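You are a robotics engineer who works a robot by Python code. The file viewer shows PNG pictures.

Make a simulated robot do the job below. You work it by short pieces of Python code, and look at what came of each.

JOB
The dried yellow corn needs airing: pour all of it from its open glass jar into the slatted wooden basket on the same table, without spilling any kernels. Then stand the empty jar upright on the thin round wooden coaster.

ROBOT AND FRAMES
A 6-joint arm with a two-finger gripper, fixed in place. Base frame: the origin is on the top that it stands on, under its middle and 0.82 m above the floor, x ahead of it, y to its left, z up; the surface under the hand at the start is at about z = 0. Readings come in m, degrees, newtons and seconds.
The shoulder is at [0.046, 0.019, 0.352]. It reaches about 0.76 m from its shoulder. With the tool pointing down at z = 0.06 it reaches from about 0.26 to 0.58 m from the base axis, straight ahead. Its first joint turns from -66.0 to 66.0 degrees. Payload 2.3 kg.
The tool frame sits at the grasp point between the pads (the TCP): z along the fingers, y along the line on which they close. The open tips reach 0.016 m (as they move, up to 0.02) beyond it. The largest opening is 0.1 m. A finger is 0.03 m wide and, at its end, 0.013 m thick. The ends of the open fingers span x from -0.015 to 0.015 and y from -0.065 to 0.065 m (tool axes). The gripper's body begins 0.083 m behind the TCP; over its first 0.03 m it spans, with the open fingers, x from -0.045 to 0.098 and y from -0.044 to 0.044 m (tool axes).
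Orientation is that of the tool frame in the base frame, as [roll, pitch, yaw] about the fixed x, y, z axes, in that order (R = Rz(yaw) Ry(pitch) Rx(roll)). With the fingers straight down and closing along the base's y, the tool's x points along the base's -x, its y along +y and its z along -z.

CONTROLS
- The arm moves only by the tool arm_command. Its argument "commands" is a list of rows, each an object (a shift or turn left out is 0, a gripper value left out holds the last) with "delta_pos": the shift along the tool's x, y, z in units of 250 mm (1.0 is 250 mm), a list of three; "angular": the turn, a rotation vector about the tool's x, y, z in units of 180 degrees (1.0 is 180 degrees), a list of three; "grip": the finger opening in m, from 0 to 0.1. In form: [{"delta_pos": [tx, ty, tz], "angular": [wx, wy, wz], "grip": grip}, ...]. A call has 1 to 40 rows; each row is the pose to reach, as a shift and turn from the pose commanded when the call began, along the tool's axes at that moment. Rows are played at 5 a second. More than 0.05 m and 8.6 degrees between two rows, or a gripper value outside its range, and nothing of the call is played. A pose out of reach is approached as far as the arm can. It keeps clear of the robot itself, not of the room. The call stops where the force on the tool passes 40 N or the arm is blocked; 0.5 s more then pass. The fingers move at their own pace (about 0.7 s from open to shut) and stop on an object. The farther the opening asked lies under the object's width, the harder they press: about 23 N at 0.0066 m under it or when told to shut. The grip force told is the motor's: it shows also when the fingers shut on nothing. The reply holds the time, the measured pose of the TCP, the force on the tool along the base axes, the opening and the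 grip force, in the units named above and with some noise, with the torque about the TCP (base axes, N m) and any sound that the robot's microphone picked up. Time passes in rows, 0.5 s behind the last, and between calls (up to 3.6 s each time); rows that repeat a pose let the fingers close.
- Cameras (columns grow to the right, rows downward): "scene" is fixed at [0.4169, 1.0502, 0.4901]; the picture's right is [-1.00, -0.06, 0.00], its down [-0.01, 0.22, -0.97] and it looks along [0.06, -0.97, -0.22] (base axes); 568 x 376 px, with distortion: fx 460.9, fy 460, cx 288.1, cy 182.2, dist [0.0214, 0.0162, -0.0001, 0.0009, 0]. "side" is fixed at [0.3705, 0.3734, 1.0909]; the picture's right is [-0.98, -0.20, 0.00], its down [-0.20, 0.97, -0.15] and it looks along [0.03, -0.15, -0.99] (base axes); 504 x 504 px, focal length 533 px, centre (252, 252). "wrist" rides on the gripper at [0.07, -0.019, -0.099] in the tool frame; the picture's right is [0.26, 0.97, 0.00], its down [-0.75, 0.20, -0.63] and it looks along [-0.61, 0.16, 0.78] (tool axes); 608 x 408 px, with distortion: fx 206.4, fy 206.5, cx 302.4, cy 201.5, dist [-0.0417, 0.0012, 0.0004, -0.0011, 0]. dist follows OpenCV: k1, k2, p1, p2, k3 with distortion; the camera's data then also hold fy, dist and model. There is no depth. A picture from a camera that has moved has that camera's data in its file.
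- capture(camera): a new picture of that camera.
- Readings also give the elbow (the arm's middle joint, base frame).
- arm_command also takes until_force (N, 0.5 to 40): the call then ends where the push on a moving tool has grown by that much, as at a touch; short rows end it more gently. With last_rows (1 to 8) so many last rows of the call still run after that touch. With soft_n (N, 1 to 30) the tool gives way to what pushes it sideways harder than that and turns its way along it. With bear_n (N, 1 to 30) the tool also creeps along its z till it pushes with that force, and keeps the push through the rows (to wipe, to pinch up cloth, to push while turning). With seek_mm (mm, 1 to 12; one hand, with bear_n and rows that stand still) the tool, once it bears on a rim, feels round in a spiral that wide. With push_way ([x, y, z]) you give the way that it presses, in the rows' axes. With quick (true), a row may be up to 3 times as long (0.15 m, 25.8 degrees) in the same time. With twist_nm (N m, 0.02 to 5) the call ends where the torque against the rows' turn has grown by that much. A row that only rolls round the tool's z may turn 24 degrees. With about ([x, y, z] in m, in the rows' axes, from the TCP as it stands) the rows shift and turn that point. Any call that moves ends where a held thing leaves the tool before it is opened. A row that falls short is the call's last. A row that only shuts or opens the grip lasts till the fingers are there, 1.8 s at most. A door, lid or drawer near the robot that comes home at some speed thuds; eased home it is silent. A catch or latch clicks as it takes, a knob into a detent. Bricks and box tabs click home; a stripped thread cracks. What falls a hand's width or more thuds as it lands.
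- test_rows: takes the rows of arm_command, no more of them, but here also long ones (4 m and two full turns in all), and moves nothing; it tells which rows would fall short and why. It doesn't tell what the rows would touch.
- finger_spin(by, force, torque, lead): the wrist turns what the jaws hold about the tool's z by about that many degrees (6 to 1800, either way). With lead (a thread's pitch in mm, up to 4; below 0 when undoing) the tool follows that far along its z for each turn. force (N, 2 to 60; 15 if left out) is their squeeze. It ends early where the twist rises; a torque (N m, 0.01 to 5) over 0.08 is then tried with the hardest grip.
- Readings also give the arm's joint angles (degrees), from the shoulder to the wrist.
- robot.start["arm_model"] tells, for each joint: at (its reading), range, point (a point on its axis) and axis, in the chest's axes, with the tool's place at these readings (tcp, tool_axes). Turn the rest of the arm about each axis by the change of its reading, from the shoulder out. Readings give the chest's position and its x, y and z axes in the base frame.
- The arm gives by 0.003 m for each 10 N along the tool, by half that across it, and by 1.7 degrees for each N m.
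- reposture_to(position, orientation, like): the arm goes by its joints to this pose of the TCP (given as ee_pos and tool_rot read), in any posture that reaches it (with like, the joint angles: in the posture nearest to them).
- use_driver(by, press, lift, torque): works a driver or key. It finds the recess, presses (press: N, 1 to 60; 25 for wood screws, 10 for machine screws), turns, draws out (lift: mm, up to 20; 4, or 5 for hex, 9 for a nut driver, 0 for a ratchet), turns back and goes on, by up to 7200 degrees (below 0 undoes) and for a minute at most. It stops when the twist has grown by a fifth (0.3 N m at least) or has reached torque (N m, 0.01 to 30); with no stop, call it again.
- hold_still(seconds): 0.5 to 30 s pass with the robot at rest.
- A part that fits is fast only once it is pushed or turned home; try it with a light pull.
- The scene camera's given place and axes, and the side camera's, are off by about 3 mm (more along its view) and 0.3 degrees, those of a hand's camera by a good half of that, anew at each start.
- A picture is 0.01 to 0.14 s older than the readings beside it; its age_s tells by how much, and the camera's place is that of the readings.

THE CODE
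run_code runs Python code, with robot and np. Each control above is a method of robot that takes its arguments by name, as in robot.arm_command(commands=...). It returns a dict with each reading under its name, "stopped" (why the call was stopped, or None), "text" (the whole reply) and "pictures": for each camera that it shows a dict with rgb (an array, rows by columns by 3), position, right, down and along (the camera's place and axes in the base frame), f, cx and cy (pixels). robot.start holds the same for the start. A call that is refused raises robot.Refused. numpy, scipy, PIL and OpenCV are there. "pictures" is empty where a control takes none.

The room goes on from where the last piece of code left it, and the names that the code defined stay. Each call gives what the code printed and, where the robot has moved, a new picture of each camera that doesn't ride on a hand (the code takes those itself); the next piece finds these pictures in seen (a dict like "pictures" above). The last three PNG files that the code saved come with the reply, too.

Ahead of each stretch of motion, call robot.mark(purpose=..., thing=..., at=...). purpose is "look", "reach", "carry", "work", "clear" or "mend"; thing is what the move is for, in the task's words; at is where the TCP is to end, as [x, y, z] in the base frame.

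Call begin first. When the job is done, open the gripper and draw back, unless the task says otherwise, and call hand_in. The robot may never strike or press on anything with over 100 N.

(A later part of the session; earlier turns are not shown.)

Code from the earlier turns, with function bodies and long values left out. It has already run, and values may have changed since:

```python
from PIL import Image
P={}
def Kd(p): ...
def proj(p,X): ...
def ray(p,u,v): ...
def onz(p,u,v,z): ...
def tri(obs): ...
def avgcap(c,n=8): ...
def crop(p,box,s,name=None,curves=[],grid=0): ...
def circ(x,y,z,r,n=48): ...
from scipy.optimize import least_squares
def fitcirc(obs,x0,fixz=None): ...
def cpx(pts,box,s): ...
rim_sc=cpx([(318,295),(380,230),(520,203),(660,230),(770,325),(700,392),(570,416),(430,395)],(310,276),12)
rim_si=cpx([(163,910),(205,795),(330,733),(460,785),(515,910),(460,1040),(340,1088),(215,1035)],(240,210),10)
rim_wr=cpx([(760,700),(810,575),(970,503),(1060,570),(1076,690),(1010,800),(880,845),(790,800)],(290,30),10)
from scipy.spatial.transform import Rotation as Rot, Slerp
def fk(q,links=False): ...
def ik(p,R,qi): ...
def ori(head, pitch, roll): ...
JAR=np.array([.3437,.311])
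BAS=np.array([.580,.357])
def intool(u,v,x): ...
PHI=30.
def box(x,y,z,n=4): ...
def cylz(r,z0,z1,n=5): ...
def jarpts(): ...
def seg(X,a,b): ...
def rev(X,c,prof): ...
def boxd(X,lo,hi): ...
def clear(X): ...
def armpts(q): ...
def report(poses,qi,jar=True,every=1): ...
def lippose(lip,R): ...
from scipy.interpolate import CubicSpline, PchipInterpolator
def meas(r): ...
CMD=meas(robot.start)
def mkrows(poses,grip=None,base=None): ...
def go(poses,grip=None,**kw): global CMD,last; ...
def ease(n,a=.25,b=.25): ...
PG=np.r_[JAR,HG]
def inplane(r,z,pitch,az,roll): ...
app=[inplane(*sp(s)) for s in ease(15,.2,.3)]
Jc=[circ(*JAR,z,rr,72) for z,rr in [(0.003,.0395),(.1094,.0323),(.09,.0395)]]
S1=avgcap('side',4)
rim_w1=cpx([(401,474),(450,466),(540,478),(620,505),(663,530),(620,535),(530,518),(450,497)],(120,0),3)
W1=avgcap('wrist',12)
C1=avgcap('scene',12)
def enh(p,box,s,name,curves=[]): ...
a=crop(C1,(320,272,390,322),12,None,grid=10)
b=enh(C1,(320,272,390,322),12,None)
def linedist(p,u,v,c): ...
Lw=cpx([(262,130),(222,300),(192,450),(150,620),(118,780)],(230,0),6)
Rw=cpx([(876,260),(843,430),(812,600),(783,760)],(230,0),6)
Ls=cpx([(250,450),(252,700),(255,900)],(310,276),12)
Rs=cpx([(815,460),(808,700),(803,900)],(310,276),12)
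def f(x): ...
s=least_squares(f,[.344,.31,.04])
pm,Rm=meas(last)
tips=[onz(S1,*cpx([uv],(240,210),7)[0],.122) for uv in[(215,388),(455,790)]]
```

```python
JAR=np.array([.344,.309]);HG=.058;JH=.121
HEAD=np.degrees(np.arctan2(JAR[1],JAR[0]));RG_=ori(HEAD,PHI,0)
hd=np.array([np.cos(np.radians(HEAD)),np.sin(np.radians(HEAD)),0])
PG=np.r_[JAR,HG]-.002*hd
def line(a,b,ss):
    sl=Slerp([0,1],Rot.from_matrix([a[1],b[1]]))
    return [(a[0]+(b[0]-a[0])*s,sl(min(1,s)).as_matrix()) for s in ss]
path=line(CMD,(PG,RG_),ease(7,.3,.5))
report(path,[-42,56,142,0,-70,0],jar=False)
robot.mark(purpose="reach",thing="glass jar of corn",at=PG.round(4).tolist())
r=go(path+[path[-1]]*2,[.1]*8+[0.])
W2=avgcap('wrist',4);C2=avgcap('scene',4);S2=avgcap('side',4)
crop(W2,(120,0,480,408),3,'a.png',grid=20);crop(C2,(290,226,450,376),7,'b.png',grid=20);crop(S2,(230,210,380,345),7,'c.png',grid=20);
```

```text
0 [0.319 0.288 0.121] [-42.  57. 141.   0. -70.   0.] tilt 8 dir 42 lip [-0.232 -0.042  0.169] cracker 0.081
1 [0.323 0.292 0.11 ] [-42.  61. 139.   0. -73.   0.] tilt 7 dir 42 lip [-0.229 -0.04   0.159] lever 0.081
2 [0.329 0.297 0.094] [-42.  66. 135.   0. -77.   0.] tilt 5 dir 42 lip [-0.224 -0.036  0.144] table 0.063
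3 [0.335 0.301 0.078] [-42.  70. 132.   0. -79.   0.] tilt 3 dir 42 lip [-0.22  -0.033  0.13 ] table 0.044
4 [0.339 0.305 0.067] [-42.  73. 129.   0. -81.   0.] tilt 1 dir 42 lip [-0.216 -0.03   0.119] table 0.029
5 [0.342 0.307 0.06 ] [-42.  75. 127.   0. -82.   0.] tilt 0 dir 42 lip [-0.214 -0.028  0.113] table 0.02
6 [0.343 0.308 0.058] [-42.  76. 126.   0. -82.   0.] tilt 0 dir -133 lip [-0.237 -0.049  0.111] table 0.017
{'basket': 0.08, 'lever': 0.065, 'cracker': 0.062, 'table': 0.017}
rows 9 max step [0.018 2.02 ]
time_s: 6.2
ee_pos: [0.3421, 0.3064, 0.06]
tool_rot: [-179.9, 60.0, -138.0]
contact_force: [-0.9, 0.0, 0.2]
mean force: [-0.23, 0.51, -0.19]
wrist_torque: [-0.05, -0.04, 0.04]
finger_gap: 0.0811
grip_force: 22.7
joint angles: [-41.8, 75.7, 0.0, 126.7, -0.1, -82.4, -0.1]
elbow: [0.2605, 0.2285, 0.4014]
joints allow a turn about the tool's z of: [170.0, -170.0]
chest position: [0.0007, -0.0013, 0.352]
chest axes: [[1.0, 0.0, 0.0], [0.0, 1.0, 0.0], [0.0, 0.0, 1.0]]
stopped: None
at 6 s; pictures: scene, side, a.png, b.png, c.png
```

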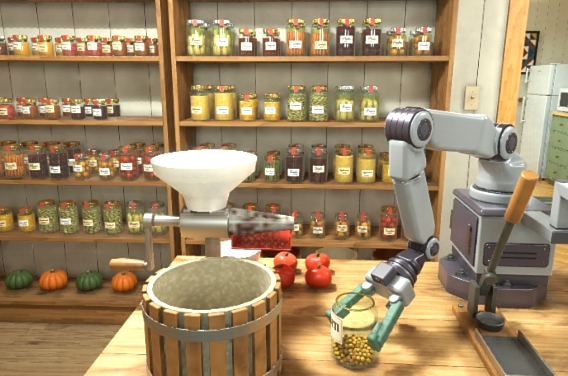

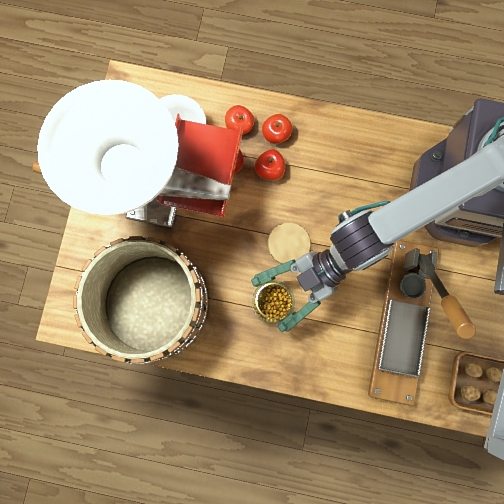

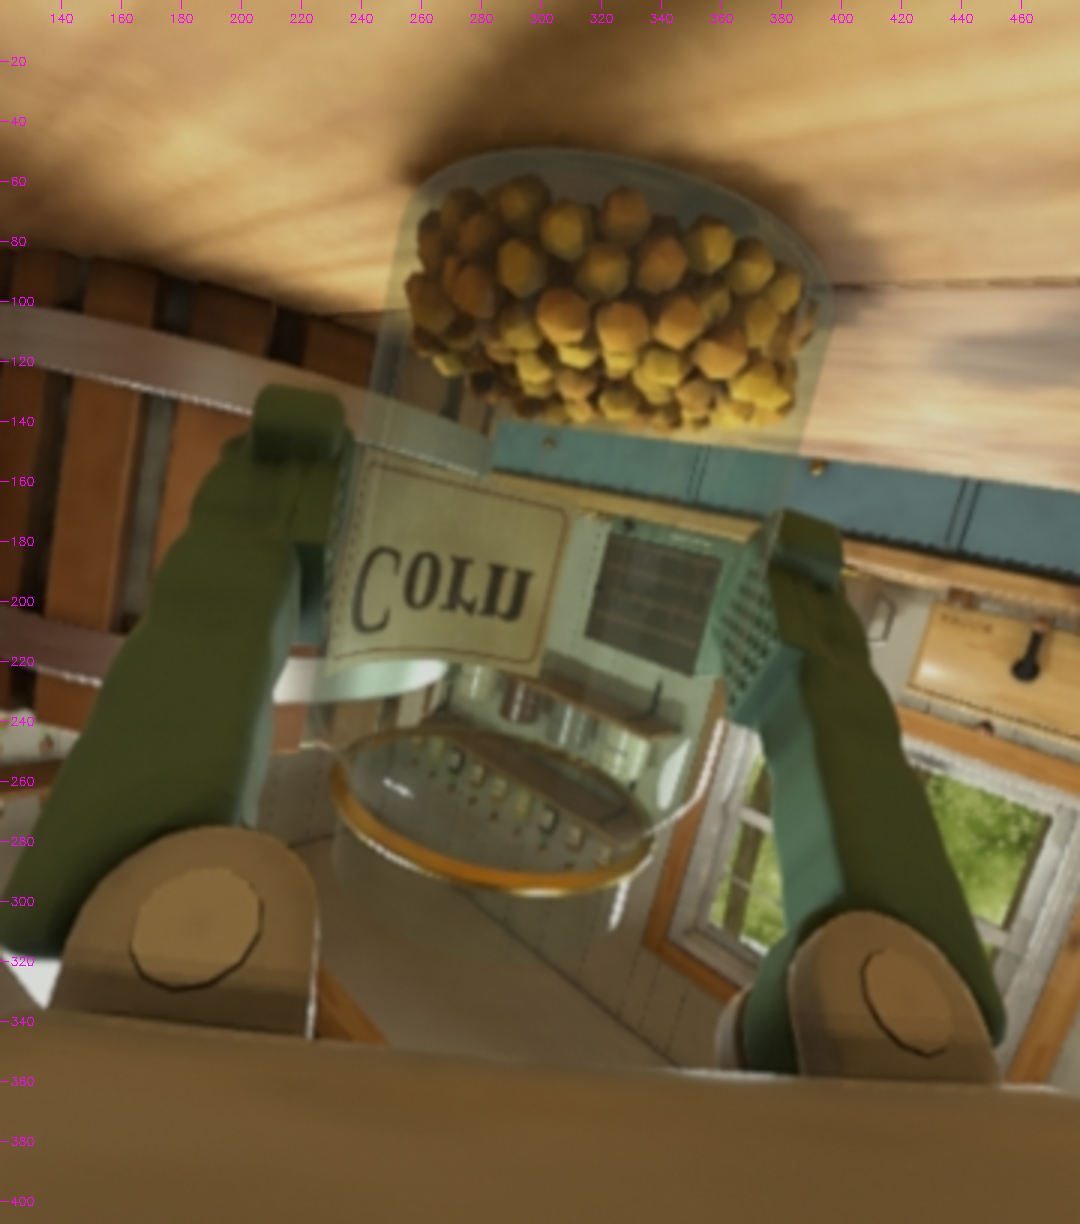

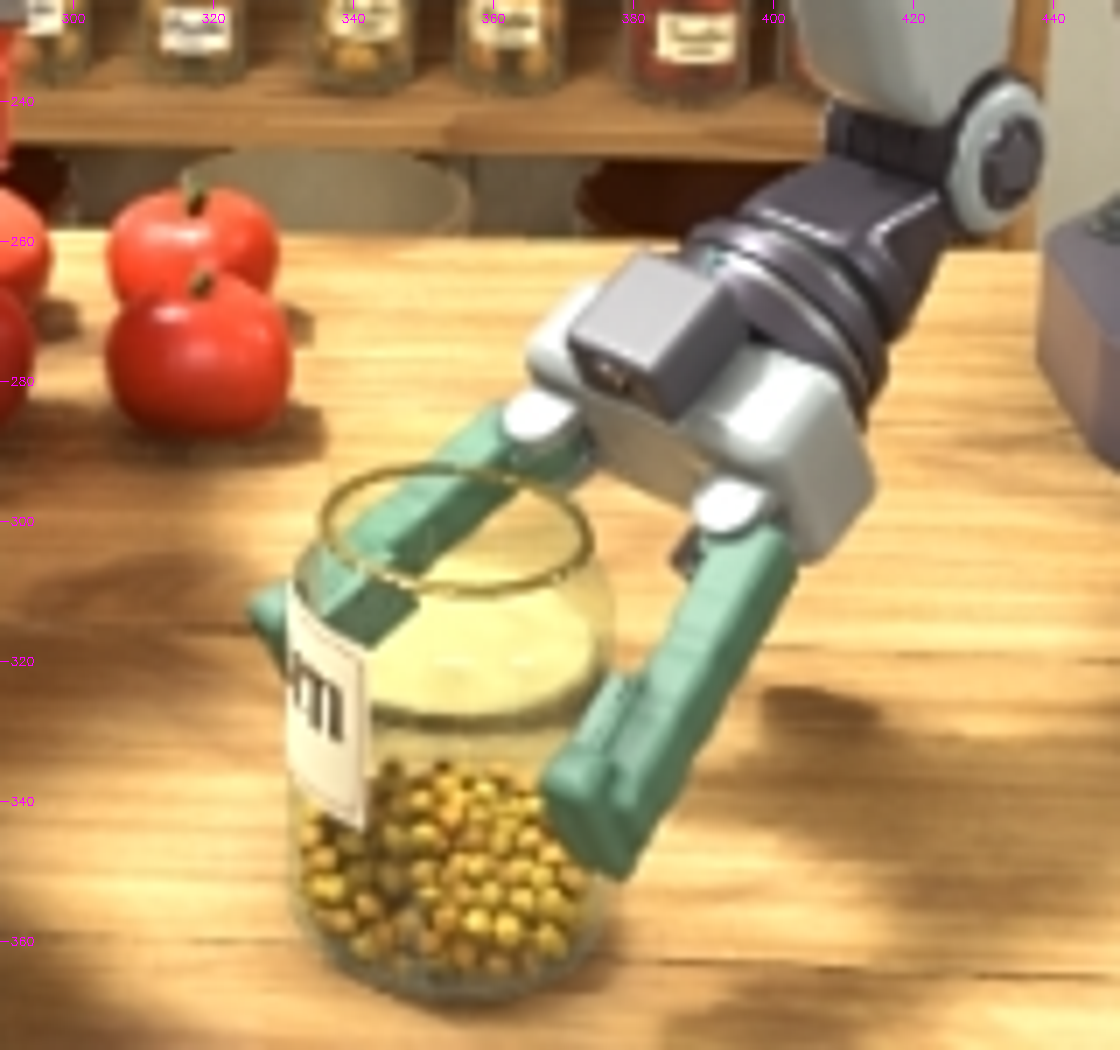

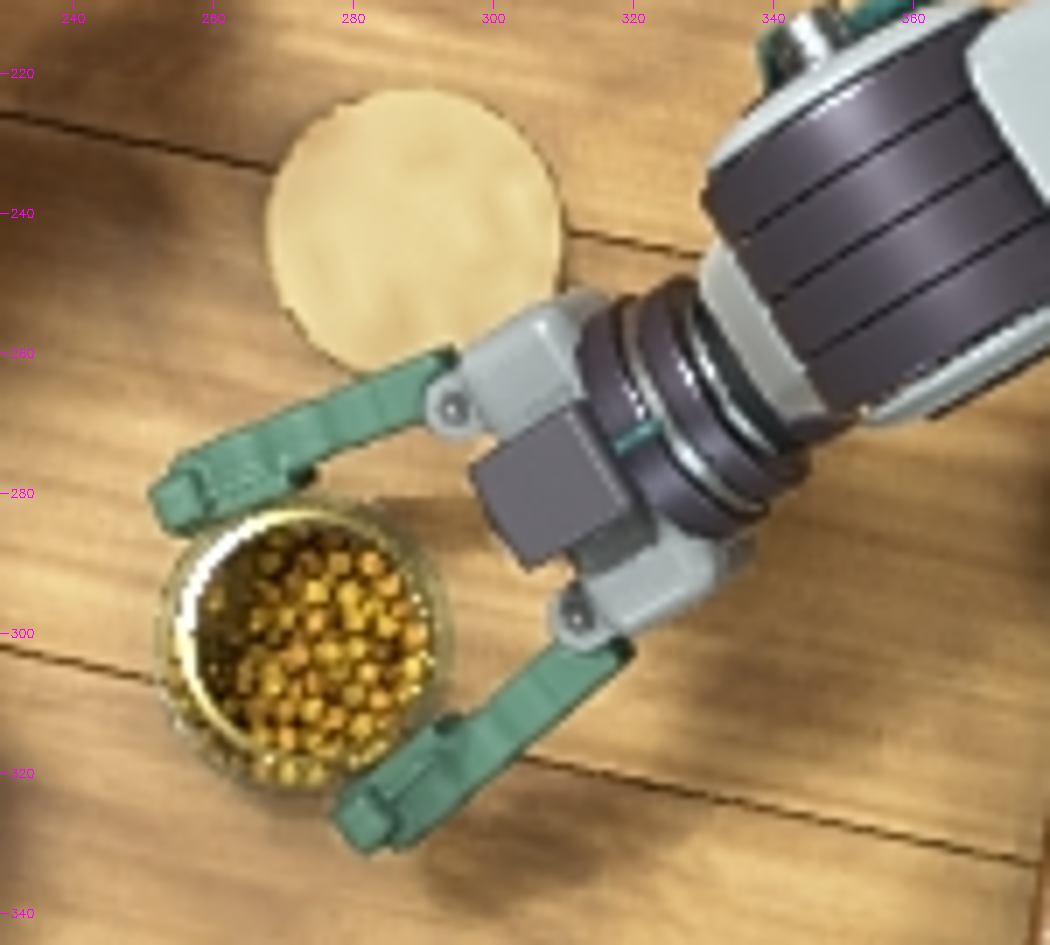

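```python
pm,Rm=meas(last);GR=(pm.copy(),Rm.copy());CMD=(pm,Rm)
def jarpts():
    return np.vstack([circ(0,0,z,r,24) for z,r in [(0,.037),(.005,.0403),(.025,.0403),(.045,.0403),(.065,.0403),(.09,.0403),(.106,.0345),(JH,.032)]])
JT=(jarpts()+np.r_[JAR,0]-pm)@Rm;U=Rm.T@np.array([0,0,1.]);MOUTH=Rm.T@(np.r_[JAR,JH]-pm);BOT=Rm.T@(np.r_[JAR,0]-pm)
print(U,MOUTH,BOT)
FING=np.vstack([box((-.015,.015),(s*.04,s*.056),(-.03,.018),3) for s in(-1,1)]+[box((-.01,.01),(s*.03,s*.052),(-.085,-.03),3) for s in(-1,1)])
HAND=np.vstack([FING,box((-.025,.025),(-.046,.046),(-.125,-.083),6),box((-.046,-.02),(-.02,.02),(-.125,-.083),4),box((.06,.099),(-.04,.0),(-.125,-.09),4),cylz(.04,-.25,-.125,14)])
B3=np.r_[BAS,0]
# roll, pitch, heading, lip offset from the basket's centre
PK=np.array([[40,23,31,0,.022,.292],[60,18,29,0,.014,.262],[75,15,28,0,.008,.240],[90,12,28,0,.005,.219],[105,9,28,0,.005,.204],[120,5,28,0,.006,.194],[135,1,28,0,.008,.189],[150,-5,29,.002,.008,.190],[166,-13,30,.006,.006,.196]])
pourf=PchipInterpolator(PK[:,0],PK[:,1:])
def pourpose(roll):
    a=pourf(roll);R=ori(a[1],a[0],roll);return lippose(B3+a[2:],R),R
qe=report([pourpose(x) for x in np.arange(40,167,7)],[-40,60,65,20,-20,20])
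P40=pourpose(40);print(P40[0])
CK=np.array([[*pm,HEAD,PHI,0],[pm[0]+.002,pm[1]+.002,.13,HEAD,PHI,0],[.385,.335,.225,41,29,2],[.47,.39,.262,37,27,16],[*P40[0],31,23,40]])
d=np.r_[0,np.cumsum(np.linalg.norm(np.diff(CK[:,:3],axis=0),axis=1))];cf=PchipInterpolator(d/d[-1],CK)
carry=[(lambda a:(a[:3],ori(*a[3:])))(cf(s)) for s in ease(20,.3,.3)]
report(carry,[-42,76,126,0,-82,0])
t=robot.test_rows(commands=mkrows(carry+[pourpose(x) for x in np.arange(47,167,7)]));print(t['text'])
```

```text
[-0.8660254  -0.00087266 -0.49999924] [-0.05440341  0.00061236 -0.02777165] [0.05038567 0.00071795 0.03272826]
0 [0.565 0.439 0.261] [-41.  59.  71.  28. -19.  17.] tilt 36 dir -79 lip [0.    0.022 0.292] j_basket 0.032
1 [0.567 0.44  0.258] [-41.  61.  70.  27. -22.  25.] tilt 43 dir -82 lip [0.    0.019 0.281] j_basket 0.027
2 [0.57  0.44  0.256] [-41.  62.  70.  27. -25.  33.] tilt 50 dir -84 lip [0.    0.016 0.271] j_basket 0.026
3 [0.572 0.438 0.253] [-41.  63.  70.  26. -27.  42.] tilt 57 dir -86 lip [0.    0.014 0.261] j_basket 0.027
4 [0.574 0.436 0.251] [-41.  63.  71.  25. -30.  50.] tilt 63 dir -88 lip [0.    0.011 0.25 ] j_basket 0.028
5 [0.576 0.433 0.249] [-41.  64.  71.  24. -32.  58.] tilt 70 dir -89 lip [0.    0.008 0.24 ] j_basket 0.03
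6 [0.577 0.43  0.246] [-40.  65.  72.  21. -34.  67.] tilt 76 dir -90 lip [0.    0.006 0.23 ] basket 0.032
7 [0.578 0.426 0.245] [-40.  65.  72.  20. -37.  76.] tilt 83 dir -91 lip [0.    0.005 0.22 ] basket 0.029
8 [0.58  0.423 0.244] [-40.  66.  73.  18. -39.  84.] tilt 90 dir -93 lip [0.    0.005 0.212] basket 0.029
9 [0.581 0.419 0.244] [-39.  66.  74.  17. -41.  92.] tilt 96 dir -94 lip [0.    0.005 0.206] basket 0.031
10 [0.582 0.414 0.245] [-39.  66.  75.  15. -44. 100.] tilt 103 dir -95 lip [0.    0.005 0.2  ] basket 0.035
11 [0.582 0.409 0.247] [-38.  67.  76.  14. -47. 109.] tilt 110 dir -97 lip [0.    0.006 0.196] basket 0.039
12 [0.583 0.403 0.249] [-38.  67.  77.  13. -50. 117.] tilt 117 dir -99 lip [0.    0.007 0.192] basket 0.042
13 [0.583 0.398 0.25 ] [-37.  67.  78.  11. -53. 124.] tilt 123 dir -101 lip [0.    0.008 0.19 ] basket 0.041
14 [0.583 0.39  0.254] [-36.  67.  79.  10. -57. 132.] tilt 130 dir -103 lip [0.    0.008 0.189] basket 0.041
15 [0.582 0.382 0.257] [-35.  68.  80.   8. -61. 141.] tilt 137 dir -105 lip [0.001 0.008 0.189] basket 0.039
16 [0.582 0.374 0.259] [-34.  69.  81.   6. -66. 149.] tilt 144 dir -107 lip [0.002 0.008 0.19 ] basket 0.034
17 [0.581 0.365 0.262] [-33.  70.  82.   4. -71. 157.] tilt 152 dir -110 lip [0.004 0.007 0.193] basket 0.03
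18 [0.58  0.356 0.265] [-32.  71.  82.   2. -76. 165.] tilt 159 dir -115 lip [0.006 0.006 0.196] basket 0.026
{'basket': 0.026, 'funnel': 0.063, 'mill': 0.042, 'j_basket': 0.026}
[0.56507088 0.43856391 0.26138599]
0 [0.342 0.306 0.062] [-42.  75. 127.   0. -82.   0.] tilt 0 dir -48 lip [-0.215 -0.072  0.123] j_table 0.002
1 [0.342 0.306 0.07 ] [-42.  73. 128.   0. -82.   0.] tilt 0 dir -48 lip [-0.215 -0.072  0.131] j_table 0.01
2 [0.342 0.307 0.082] [-42.  71. 130.   0. -81.   0.] tilt 0 dir -48 lip [-0.214 -0.072  0.143] j_table 0.022
3 [0.343 0.307 0.098] [-42.  67. 132.   0. -80.   0.] tilt 0 dir -48 lip [-0.214 -0.071  0.159] j_table 0.038
4 [0.344 0.308 0.119] [-42.  63. 135.   0. -78.   0.] tilt 0 dir -48 lip [-0.213 -0.07   0.18 ] j_table 0.059
5 [0.346 0.31  0.144] [-42.  57. 137.   0. -74.   0.] tilt 0 dir -66 lip [-0.219 -0.074  0.205] basket 0.078
6 [0.354 0.315 0.172] [-42.  50. 137.   0. -68.   0.] tilt 0 dir -80 lip [-0.219 -0.071  0.233] j_basket 0.072
7 [0.366 0.323 0.199] [-42.  44. 136.   0. -60.   1.] tilt 1 dir -80 lip [-0.207 -0.064  0.259] j_basket 0.058
8 [0.38  0.332 0.22 ] [-41.  40. 132.   0. -54.   2.] tilt 2 dir -79 lip [-0.191 -0.056  0.28 ] j_basket 0.045
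9 [0.396 0.343 0.234] [-41.  39. 128.   1. -48.   3.] tilt 3 dir -75 lip [-0.172 -0.046  0.294] j_basket 0.035
10 [0.417 0.357 0.247] [-41.  38. 122.   2. -42.   6.] tilt 6 dir -69 lip [-0.147 -0.033  0.305] j_basket 0.029
11 [0.441 0.372 0.257] [-41.  40. 114.   4. -36.   9.] tilt 10 dir -68 lip [-0.121 -0.021  0.312] j_basket 0.03
12 [0.466 0.388 0.262] [-41.  42. 107.   7. -32.  11.] tilt 14 dir -69 lip [-0.095 -0.01   0.314] j_basket 0.032
13 [0.49  0.401 0.262] [-41.  46.  99.   9. -29.  14.] tilt 18 dir -70 lip [-0.071 -0.001  0.31 ] j_basket 0.032
14 [0.512 0.413 0.262] [-41.  49.  91.  13. -26.  16.] tilt 23 dir -73 lip [-0.049  0.007  0.306] j_basket 0.033
15 [0.531 0.422 0.262] [-41.  53.  85.  17. -23.  18.] tilt 27 dir -75 lip [-0.032  0.012  0.302] j_basket 0.034
16 [0.546 0.43  0.262] [-41.  55.  79.  21. -21.  18.] tilt 31 dir -76 lip [-0.018  0.017  0.298] j_basket 0.035
17 [0.556 0.435 0.262] [-41.  58.  74.  25. -20.  18.] tilt 34 dir -78 lip [-0.008  0.02   0.295] j_basket 0.034
18 [0.563 0.438 0.261] [-41.  59.  72.  27. -19.  17.] tilt 36 dir -79 lip [-0.002  0.021  0.293] j_basket 0.032
19 [0.565 0.439 0.261] [-41.  59.  71.  28. -19.  17.] tilt 36 dir -79 lip [0.    0.022 0.292] j_basket 0.032
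{'basket': 0.053, 'lever': 0.066, 'cracker': 0.065, 'table': 0.022, 'j_basket': 0.029, 'j_table': 0.002}
rows 38 max step [0.03  8.006]
every row is in reach
at 6 s; pictures: scene, side
```

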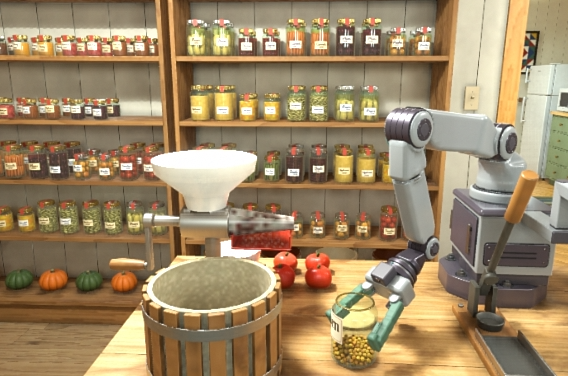

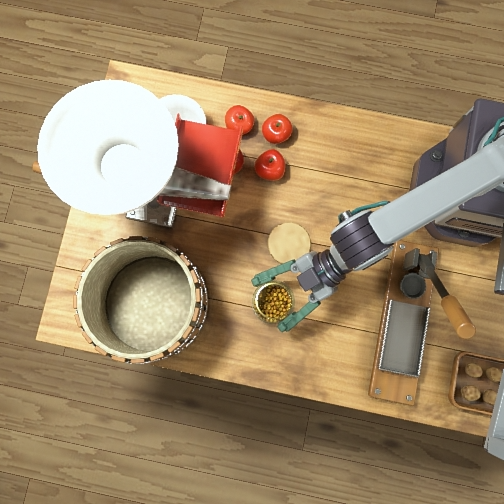

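```python
robot.mark(purpose="carry",thing="glass jar of corn",at=P40[0].round(4).tolist())
r=go(carry)
W3=avgcap('wrist',4);C3=avgcap('scene',4);S3=avgcap('side',4)
pm,Rm=meas(last);JWn=JT@Rm.T+pm
crop(W3,(120,0,480,408),3,'a.png',grid=20);crop(C3,(120,130,380,376),4,'b.png',[JWn],grid=20);crop(S3,(50,190,270,400),5,'c.png',[JWn[-24:]],grid=20);
```

```text
rows 20 max step [0.03  6.136]
time_s: 8.9
ee_pos: [0.3921, 0.3423, 0.2301]
tool_rot: [174.5, 60.9, -145.4]
contact_force: [-0.2, -0.2, -0.8]
wrist_torque: [0.01, -0.02, 0.0]
finger_gap: 0.0001
grip_force: 16.3
joint angles: [-41.1, 39.2, 0.0, 128.8, 0.4, -49.0, 2.9]
elbow: [0.1935, 0.1707, 0.5667]
joints allow a turn about the tool's z of: [170.0, -170.0]
chest position: [0.0007, -0.0013, 0.352]
chest axes: [[1.0, 0.0, 0.0], [0.0, 1.0, 0.0], [0.0, 0.0, 1.0]]
stopped in row 12: the held thing left the tool; the commanded pose is now the measured one
stopped: stopped in row 12: the held thing left the tool; the commanded pose is now the measured one
at 9 s; pictures: scene, side, a.png, b.png, c.png
```

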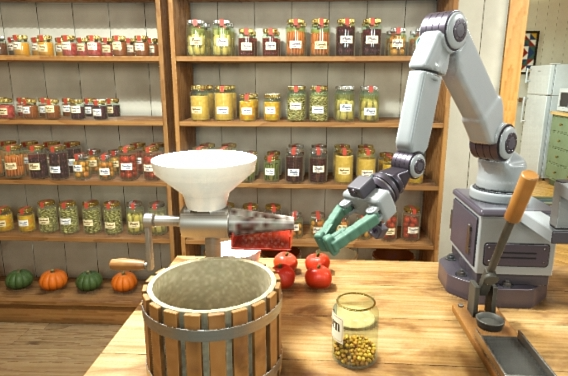

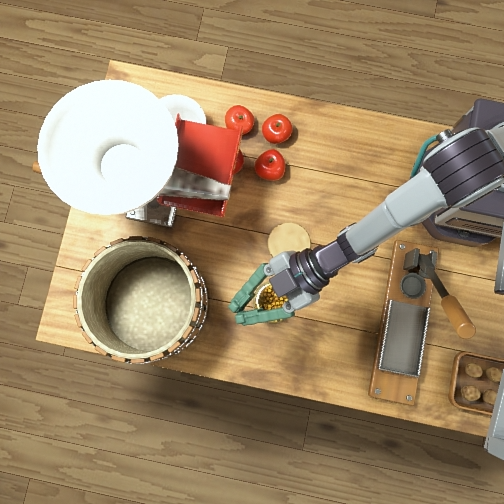

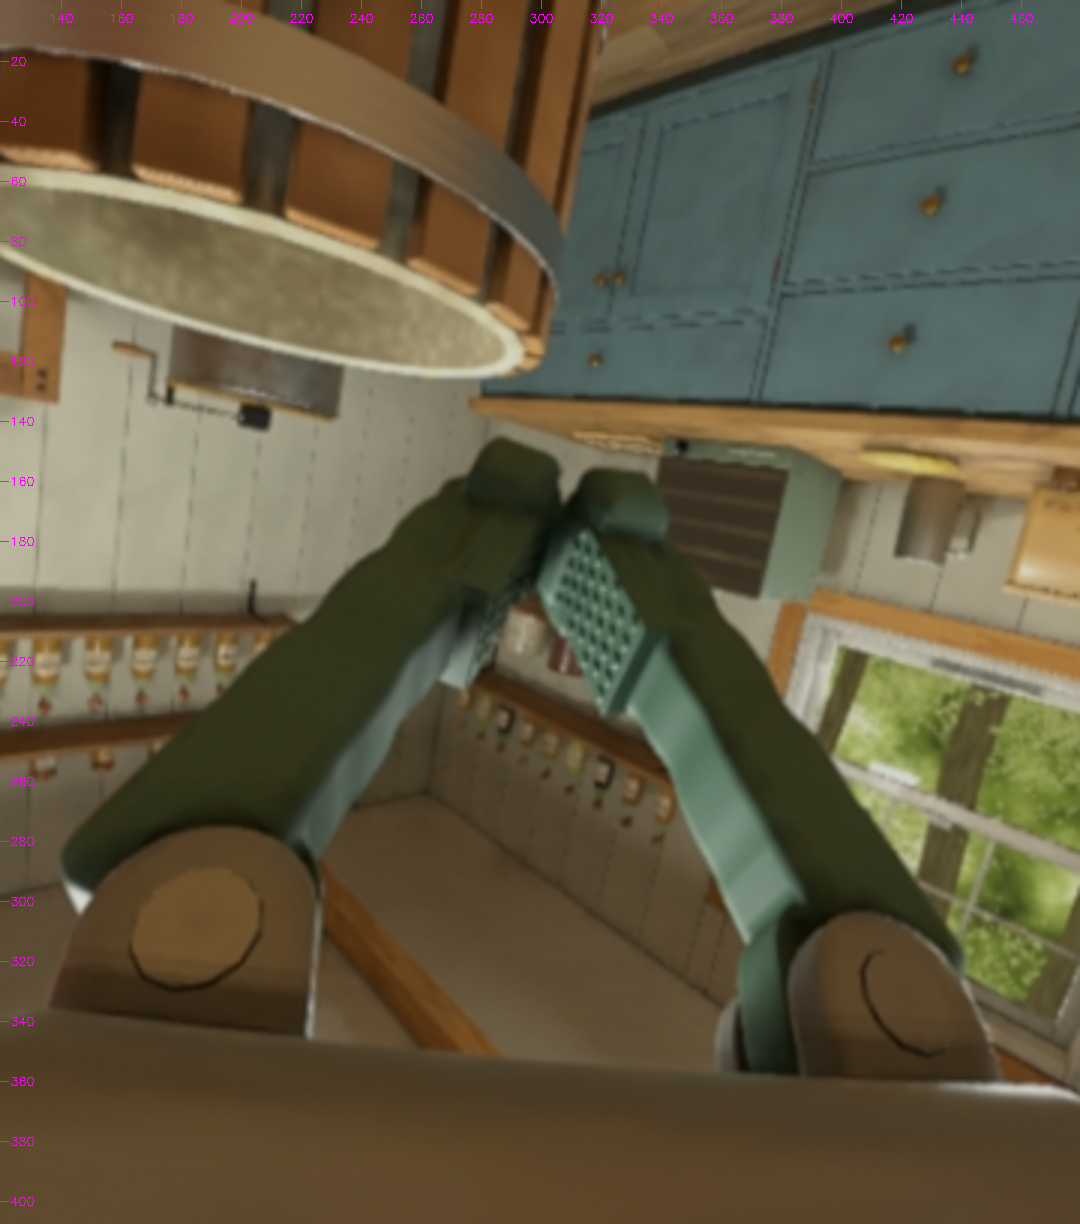

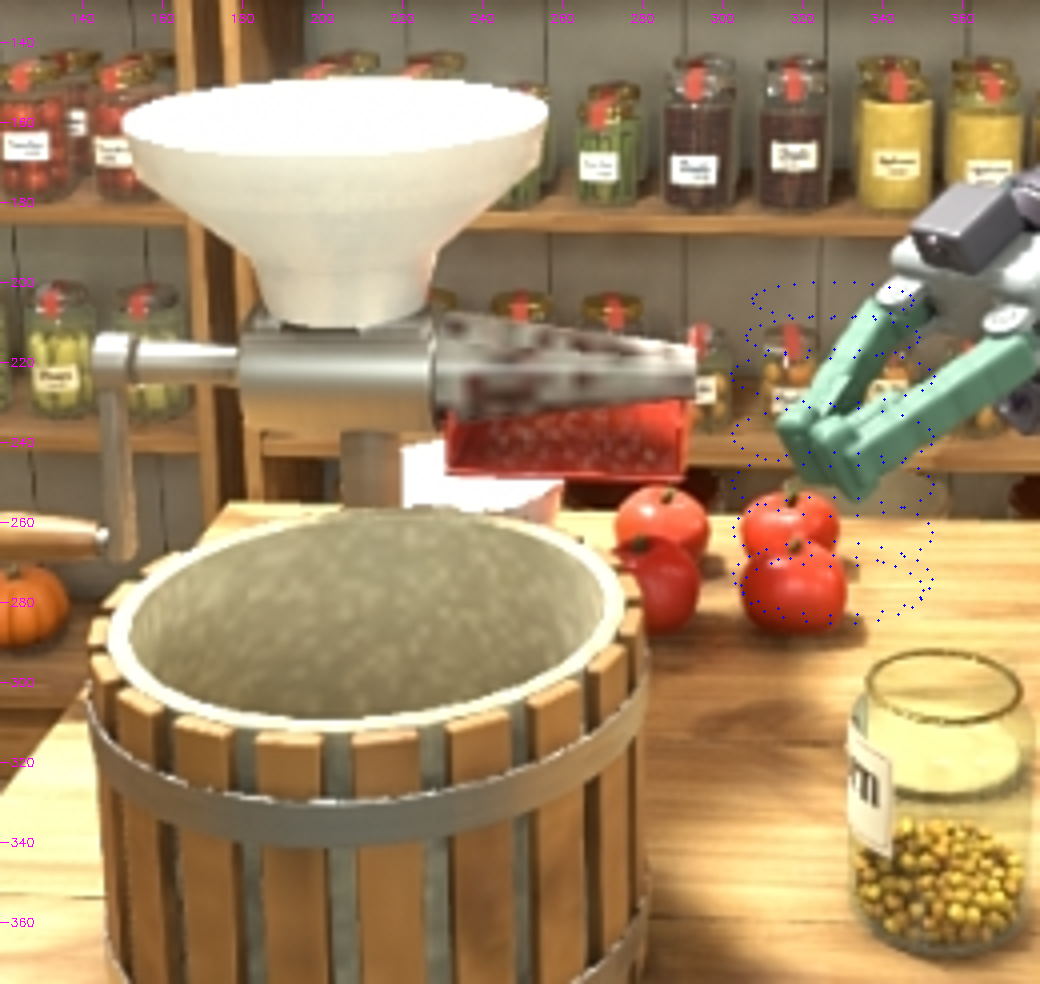

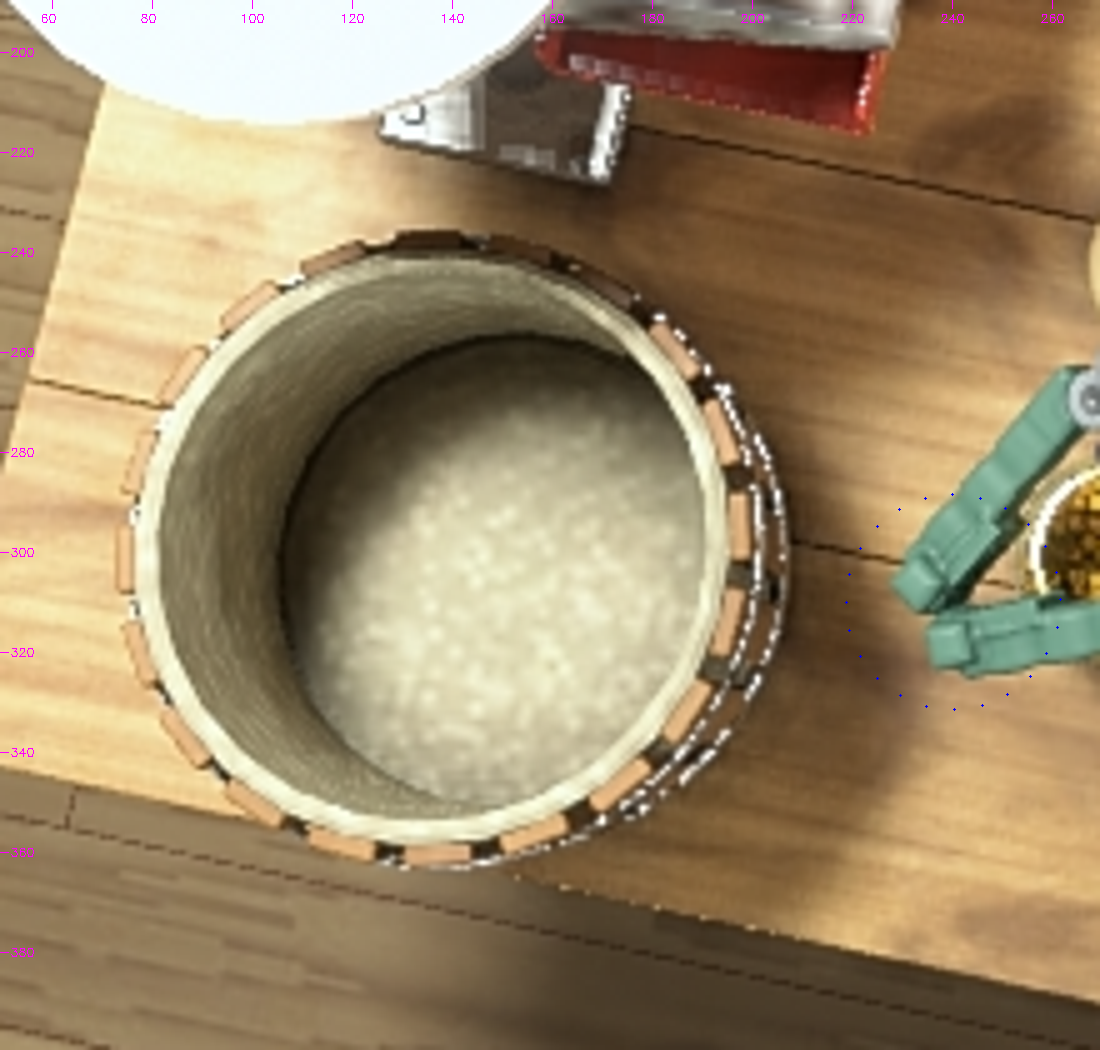

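```python
C3=avgcap('scene',10);S3=avgcap('side',10)
ims=[crop(p,(320,280,400,376),7,None,grid=10) for p in (C1,C2,C3)]
Image.fromarray(np.hstack(ims)).save('a.png')
ims=[crop(p,(240,270,310,335),8,None,grid=10) for p in (S1,S2,S3)]
Image.fromarray(np.hstack(ims)).save('b.png')
crop(W2,(190,110,420,310),6,'c.png',grid=20);
print({k:v for k,v in last.items() if k not in('pictures','text')})
```

```text
{'stopped': 'stopped in row 12: the held thing left the tool; the commanded pose is now the measured one', 'time_s': 8.9, 'ee_pos': [0.3921, 0.3423, 0.2301], 'tool_rot': [174.5, 60.9, -145.4], 'contact_force': [-0.2, -0.2, -0.8], 'wrist_torque': [0.01, -0.02, 0.0], 'finger_gap': 0.0001, 'grip_force': 16.3, 'joint angles': [-41.1, 39.2, 0.0, 128.8, 0.4, -49.0, 2.9], 'elbow': [0.1935, 0.1707, 0.5667], "joints allow a turn about the tool's z of": [170.0, -170.0], 'chest position': [0.0007, -0.0013, 0.352], 'chest axes': [[1.0, 0.0, 0.0], [0.0, 1.0, 0.0], [0.0, 0.0, 1.0]], 'stopped in row 12': 'the held thing left the tool; the commanded pose is now the measured one'}
at 9 s; pictures: a.png, b.png, c.png
```

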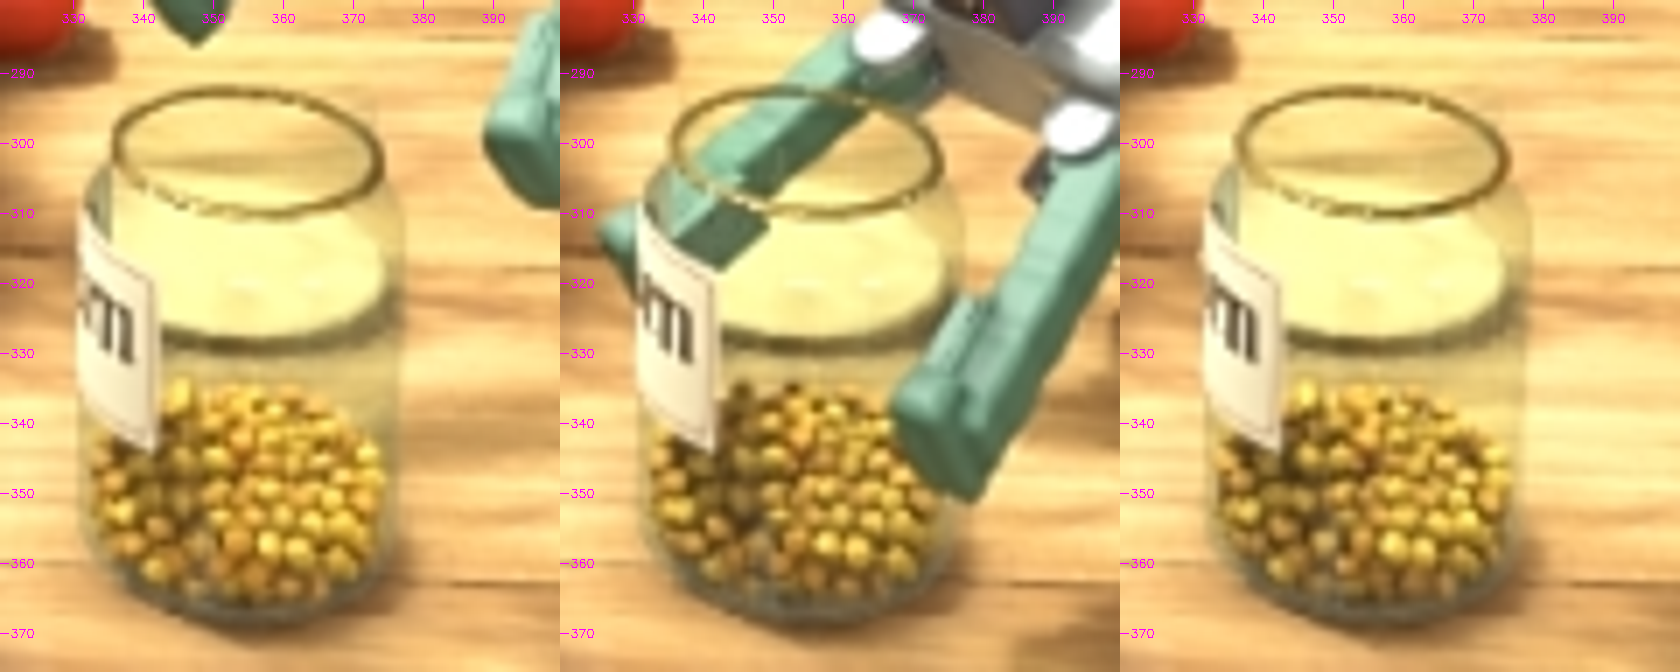

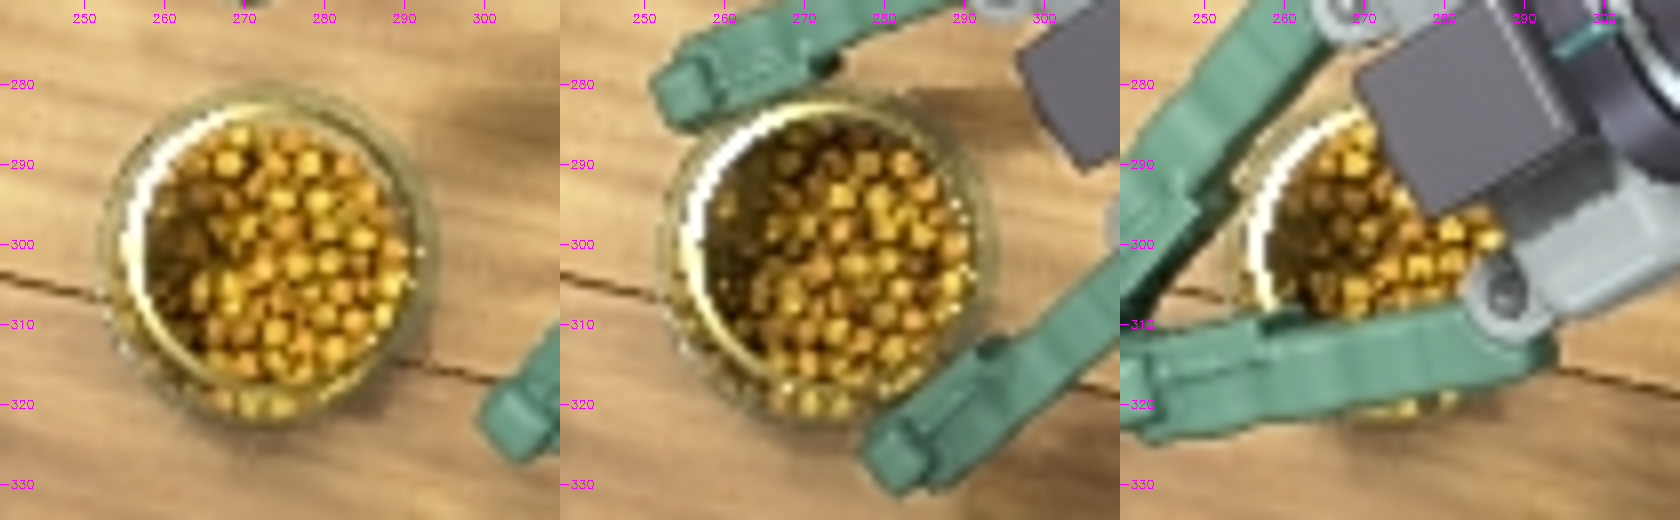

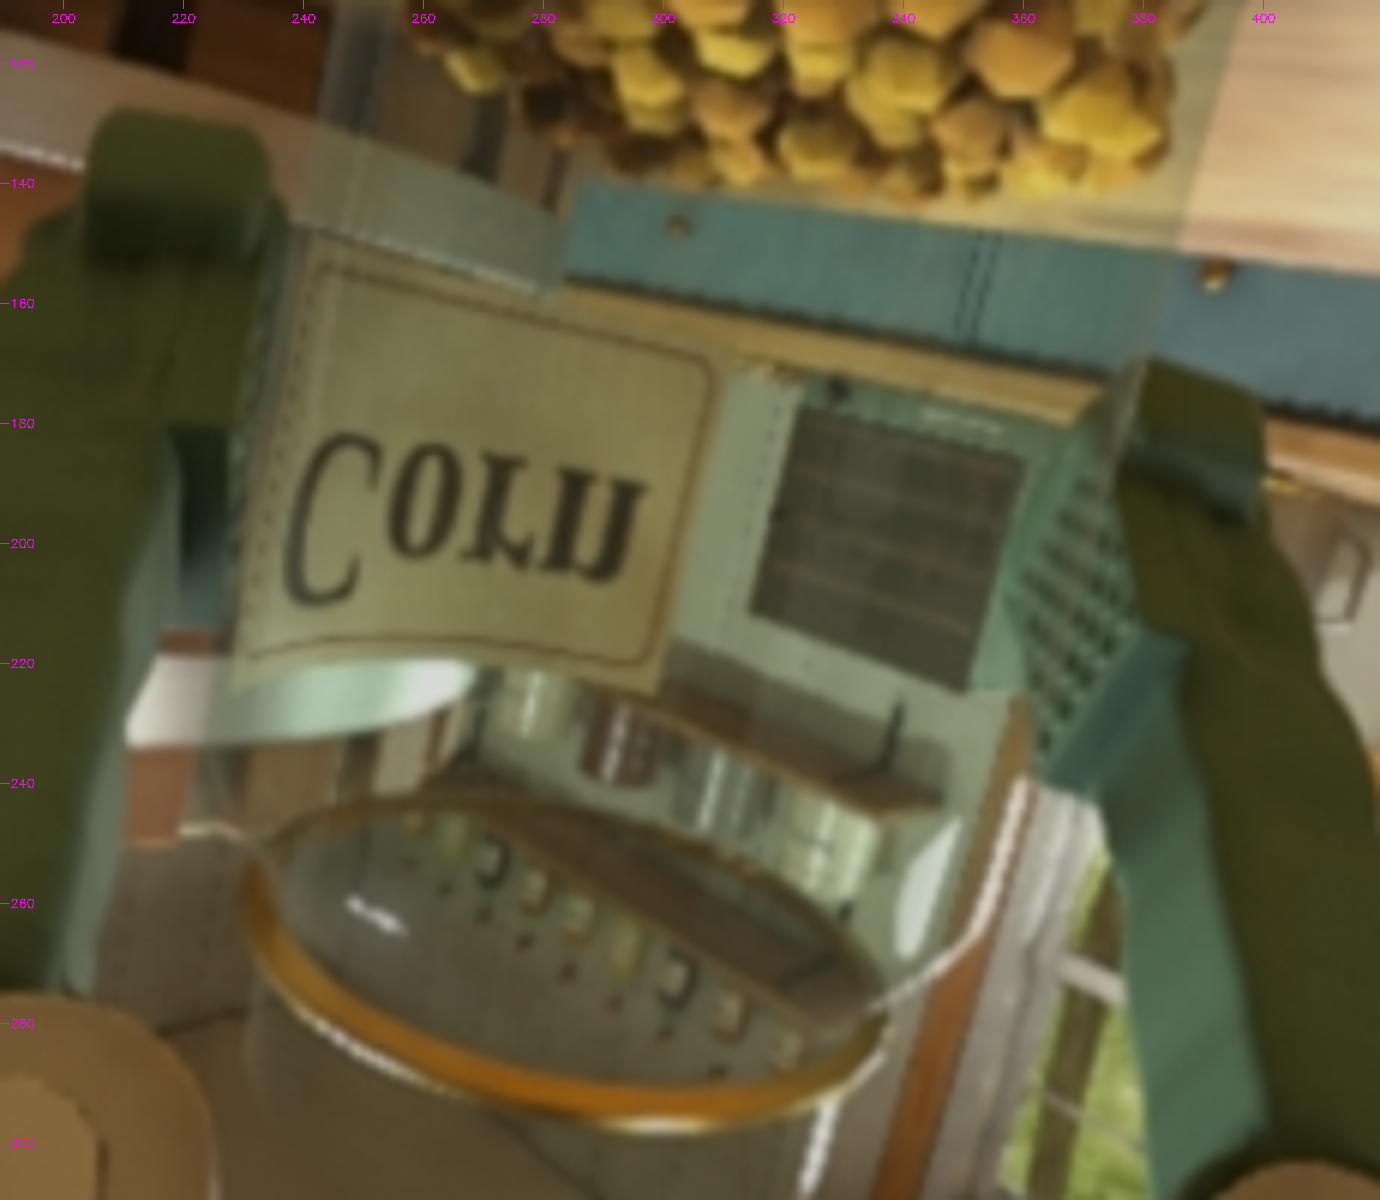

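```python
JAR=np.array([.3426,.3085]);HG=.056
HEAD=np.degrees(np.arctan2(JAR[1],JAR[0]));RG_=ori(HEAD,PHI,0)
PG=np.r_[JAR,HG]
pm,Rm=meas(last);CMD=(pm,Rm)
BK=np.array([pm,[.358,.319,.19],[.3435,.309,.13],PG]);d=np.r_[0,np.cumsum(np.linalg.norm(np.diff(BK,axis=0),axis=1))];bf=PchipInterpolator(d/d[-1],BK)
ss=ease(13,.45,.4);sl=Slerp([0,1],Rot.from_matrix([Rm,RG_]))
path=[(bf(s),sl(min(1,s*2)).as_matrix()) for s in ss]
JW=jarpts()+np.r_[JAR,0]
BODY=HAND[len(FING):]
print([ (round(float(p[2]),3),round(float(np.linalg.norm((BODY@R.T+p)[:,None]-JW[None],axis=2).min()),3)) for p,R in path])
report(path,[-41,39,129,0,-49,3],jar=False,every=4)
robot.mark(purpose="mend",thing="glass jar of corn",at=PG.round(4).tolist())
r=go(path+[path[-1]]*2,[.1]*14+[0.])
W4=avgcap('wrist',4);S4=avgcap('side',4);GR=meas(r)
if not r['stopped']:
    up=[(PG+[0,0,.02*s],RG_) for s in ease(5,.4,.4)]
    robot.mark(purpose="mend",thing="glass jar of corn",at=up[-1][0].round(4).tolist())
    r=go(up+[up[-1]]*2,0.)
W5=avgcap('wrist',4);C5=avgcap('scene',4)
Image.fromarray(np.hstack([crop(w,(170,20,440,340),3,None,grid=20) for w in (W4,W5)])).save('a.png')
crop(C5,(290,226,450,376),6,'b.png',grid=20);
```

```text
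[(0.229, 0.075), (0.225, 0.075), (0.218, 0.076), (0.207, 0.078), (0.192, 0.08), (0.17, 0.078), (0.144, 0.066), (0.119, 0.054), (0.096, 0.043), (0.079, 0.034), (0.066, 0.028), (0.059, 0.025), (0.056, 0.024)]
0 [0.39  0.341 0.229] [-42.  39. 129.   1. -50.   3.] tilt 3 dir -71 lip [-0.176 -0.046  0.288] basket 0.063
4 [0.359 0.319 0.192] [-42.  46. 137.   1. -63.   1.] tilt 1 dir -70 lip [-0.208 -0.066  0.252] basket 0.074
8 [0.343 0.309 0.096] [-42.  68. 132.   0. -80.   0.] tilt 0 dir -48 lip [-0.214 -0.07   0.157] table 0.056
12 [0.343 0.308 0.056] [-42.  76. 126.   0. -82.   0.] tilt 0 dir -48 lip [-0.214 -0.07   0.117] table 0.015
{'basket': 0.063, 'lever': 0.065, 'cracker': 0.061, 'table': 0.015}
rows 15 max step [0.027 0.973]
time_s: 12.8
ee_pos: [0.3425, 0.3079, 0.0558]
tool_rot: [-179.8, 60.0, -137.7]
contact_force: [0.5, 0.1, 0.3]
mean force: [-0.07, -0.13, 0.0]
wrist_torque: [0.03, 0.0, -0.01]
finger_gap: 0.0813
grip_force: 22.7
joint angles: [-41.7, 76.3, 0.0, 126.0, -0.3, -82.3, -0.2]
elbow: [0.2568, 0.2266, 0.3949]
joints allow a turn about the tool's z of: [170.0, -170.0]
chest position: [0.0007, -0.0013, 0.352]
chest axes: [[1.0, 0.0, 0.0], [0.0, 1.0, 0.0], [0.0, 0.0, 1.0]]
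stopped: None
rows 7 max step [0.007 0.   ]
time_s: 14.3
ee_pos: [0.3414, 0.3062, 0.0754]
tool_rot: [-179.7, 60.0, -137.6]
contact_force: [-0.6, 0.4, -3.6]
mean force: [0.21, -0.15, -3.28]
wrist_torque: [-0.01, 0.01, -0.02]
finger_gap: 0.0813
grip_force: 23.0
joint angles: [-41.7, 72.1, 0.0, 129.3, -0.3, -81.3, -0.2]
elbow: [0.2544, 0.2274, 0.4195]
joints allow a turn about the tool's z of: [170.0, -170.0]
chest position: [0.0007, -0.0013, 0.352]
chest axes: [[1.0, 0.0, 0.0], [0.0, 1.0, 0.0], [0.0, 0.0, 1.0]]
stopped: None
at 14 s; pictures: scene, side, a.png, b.png
```

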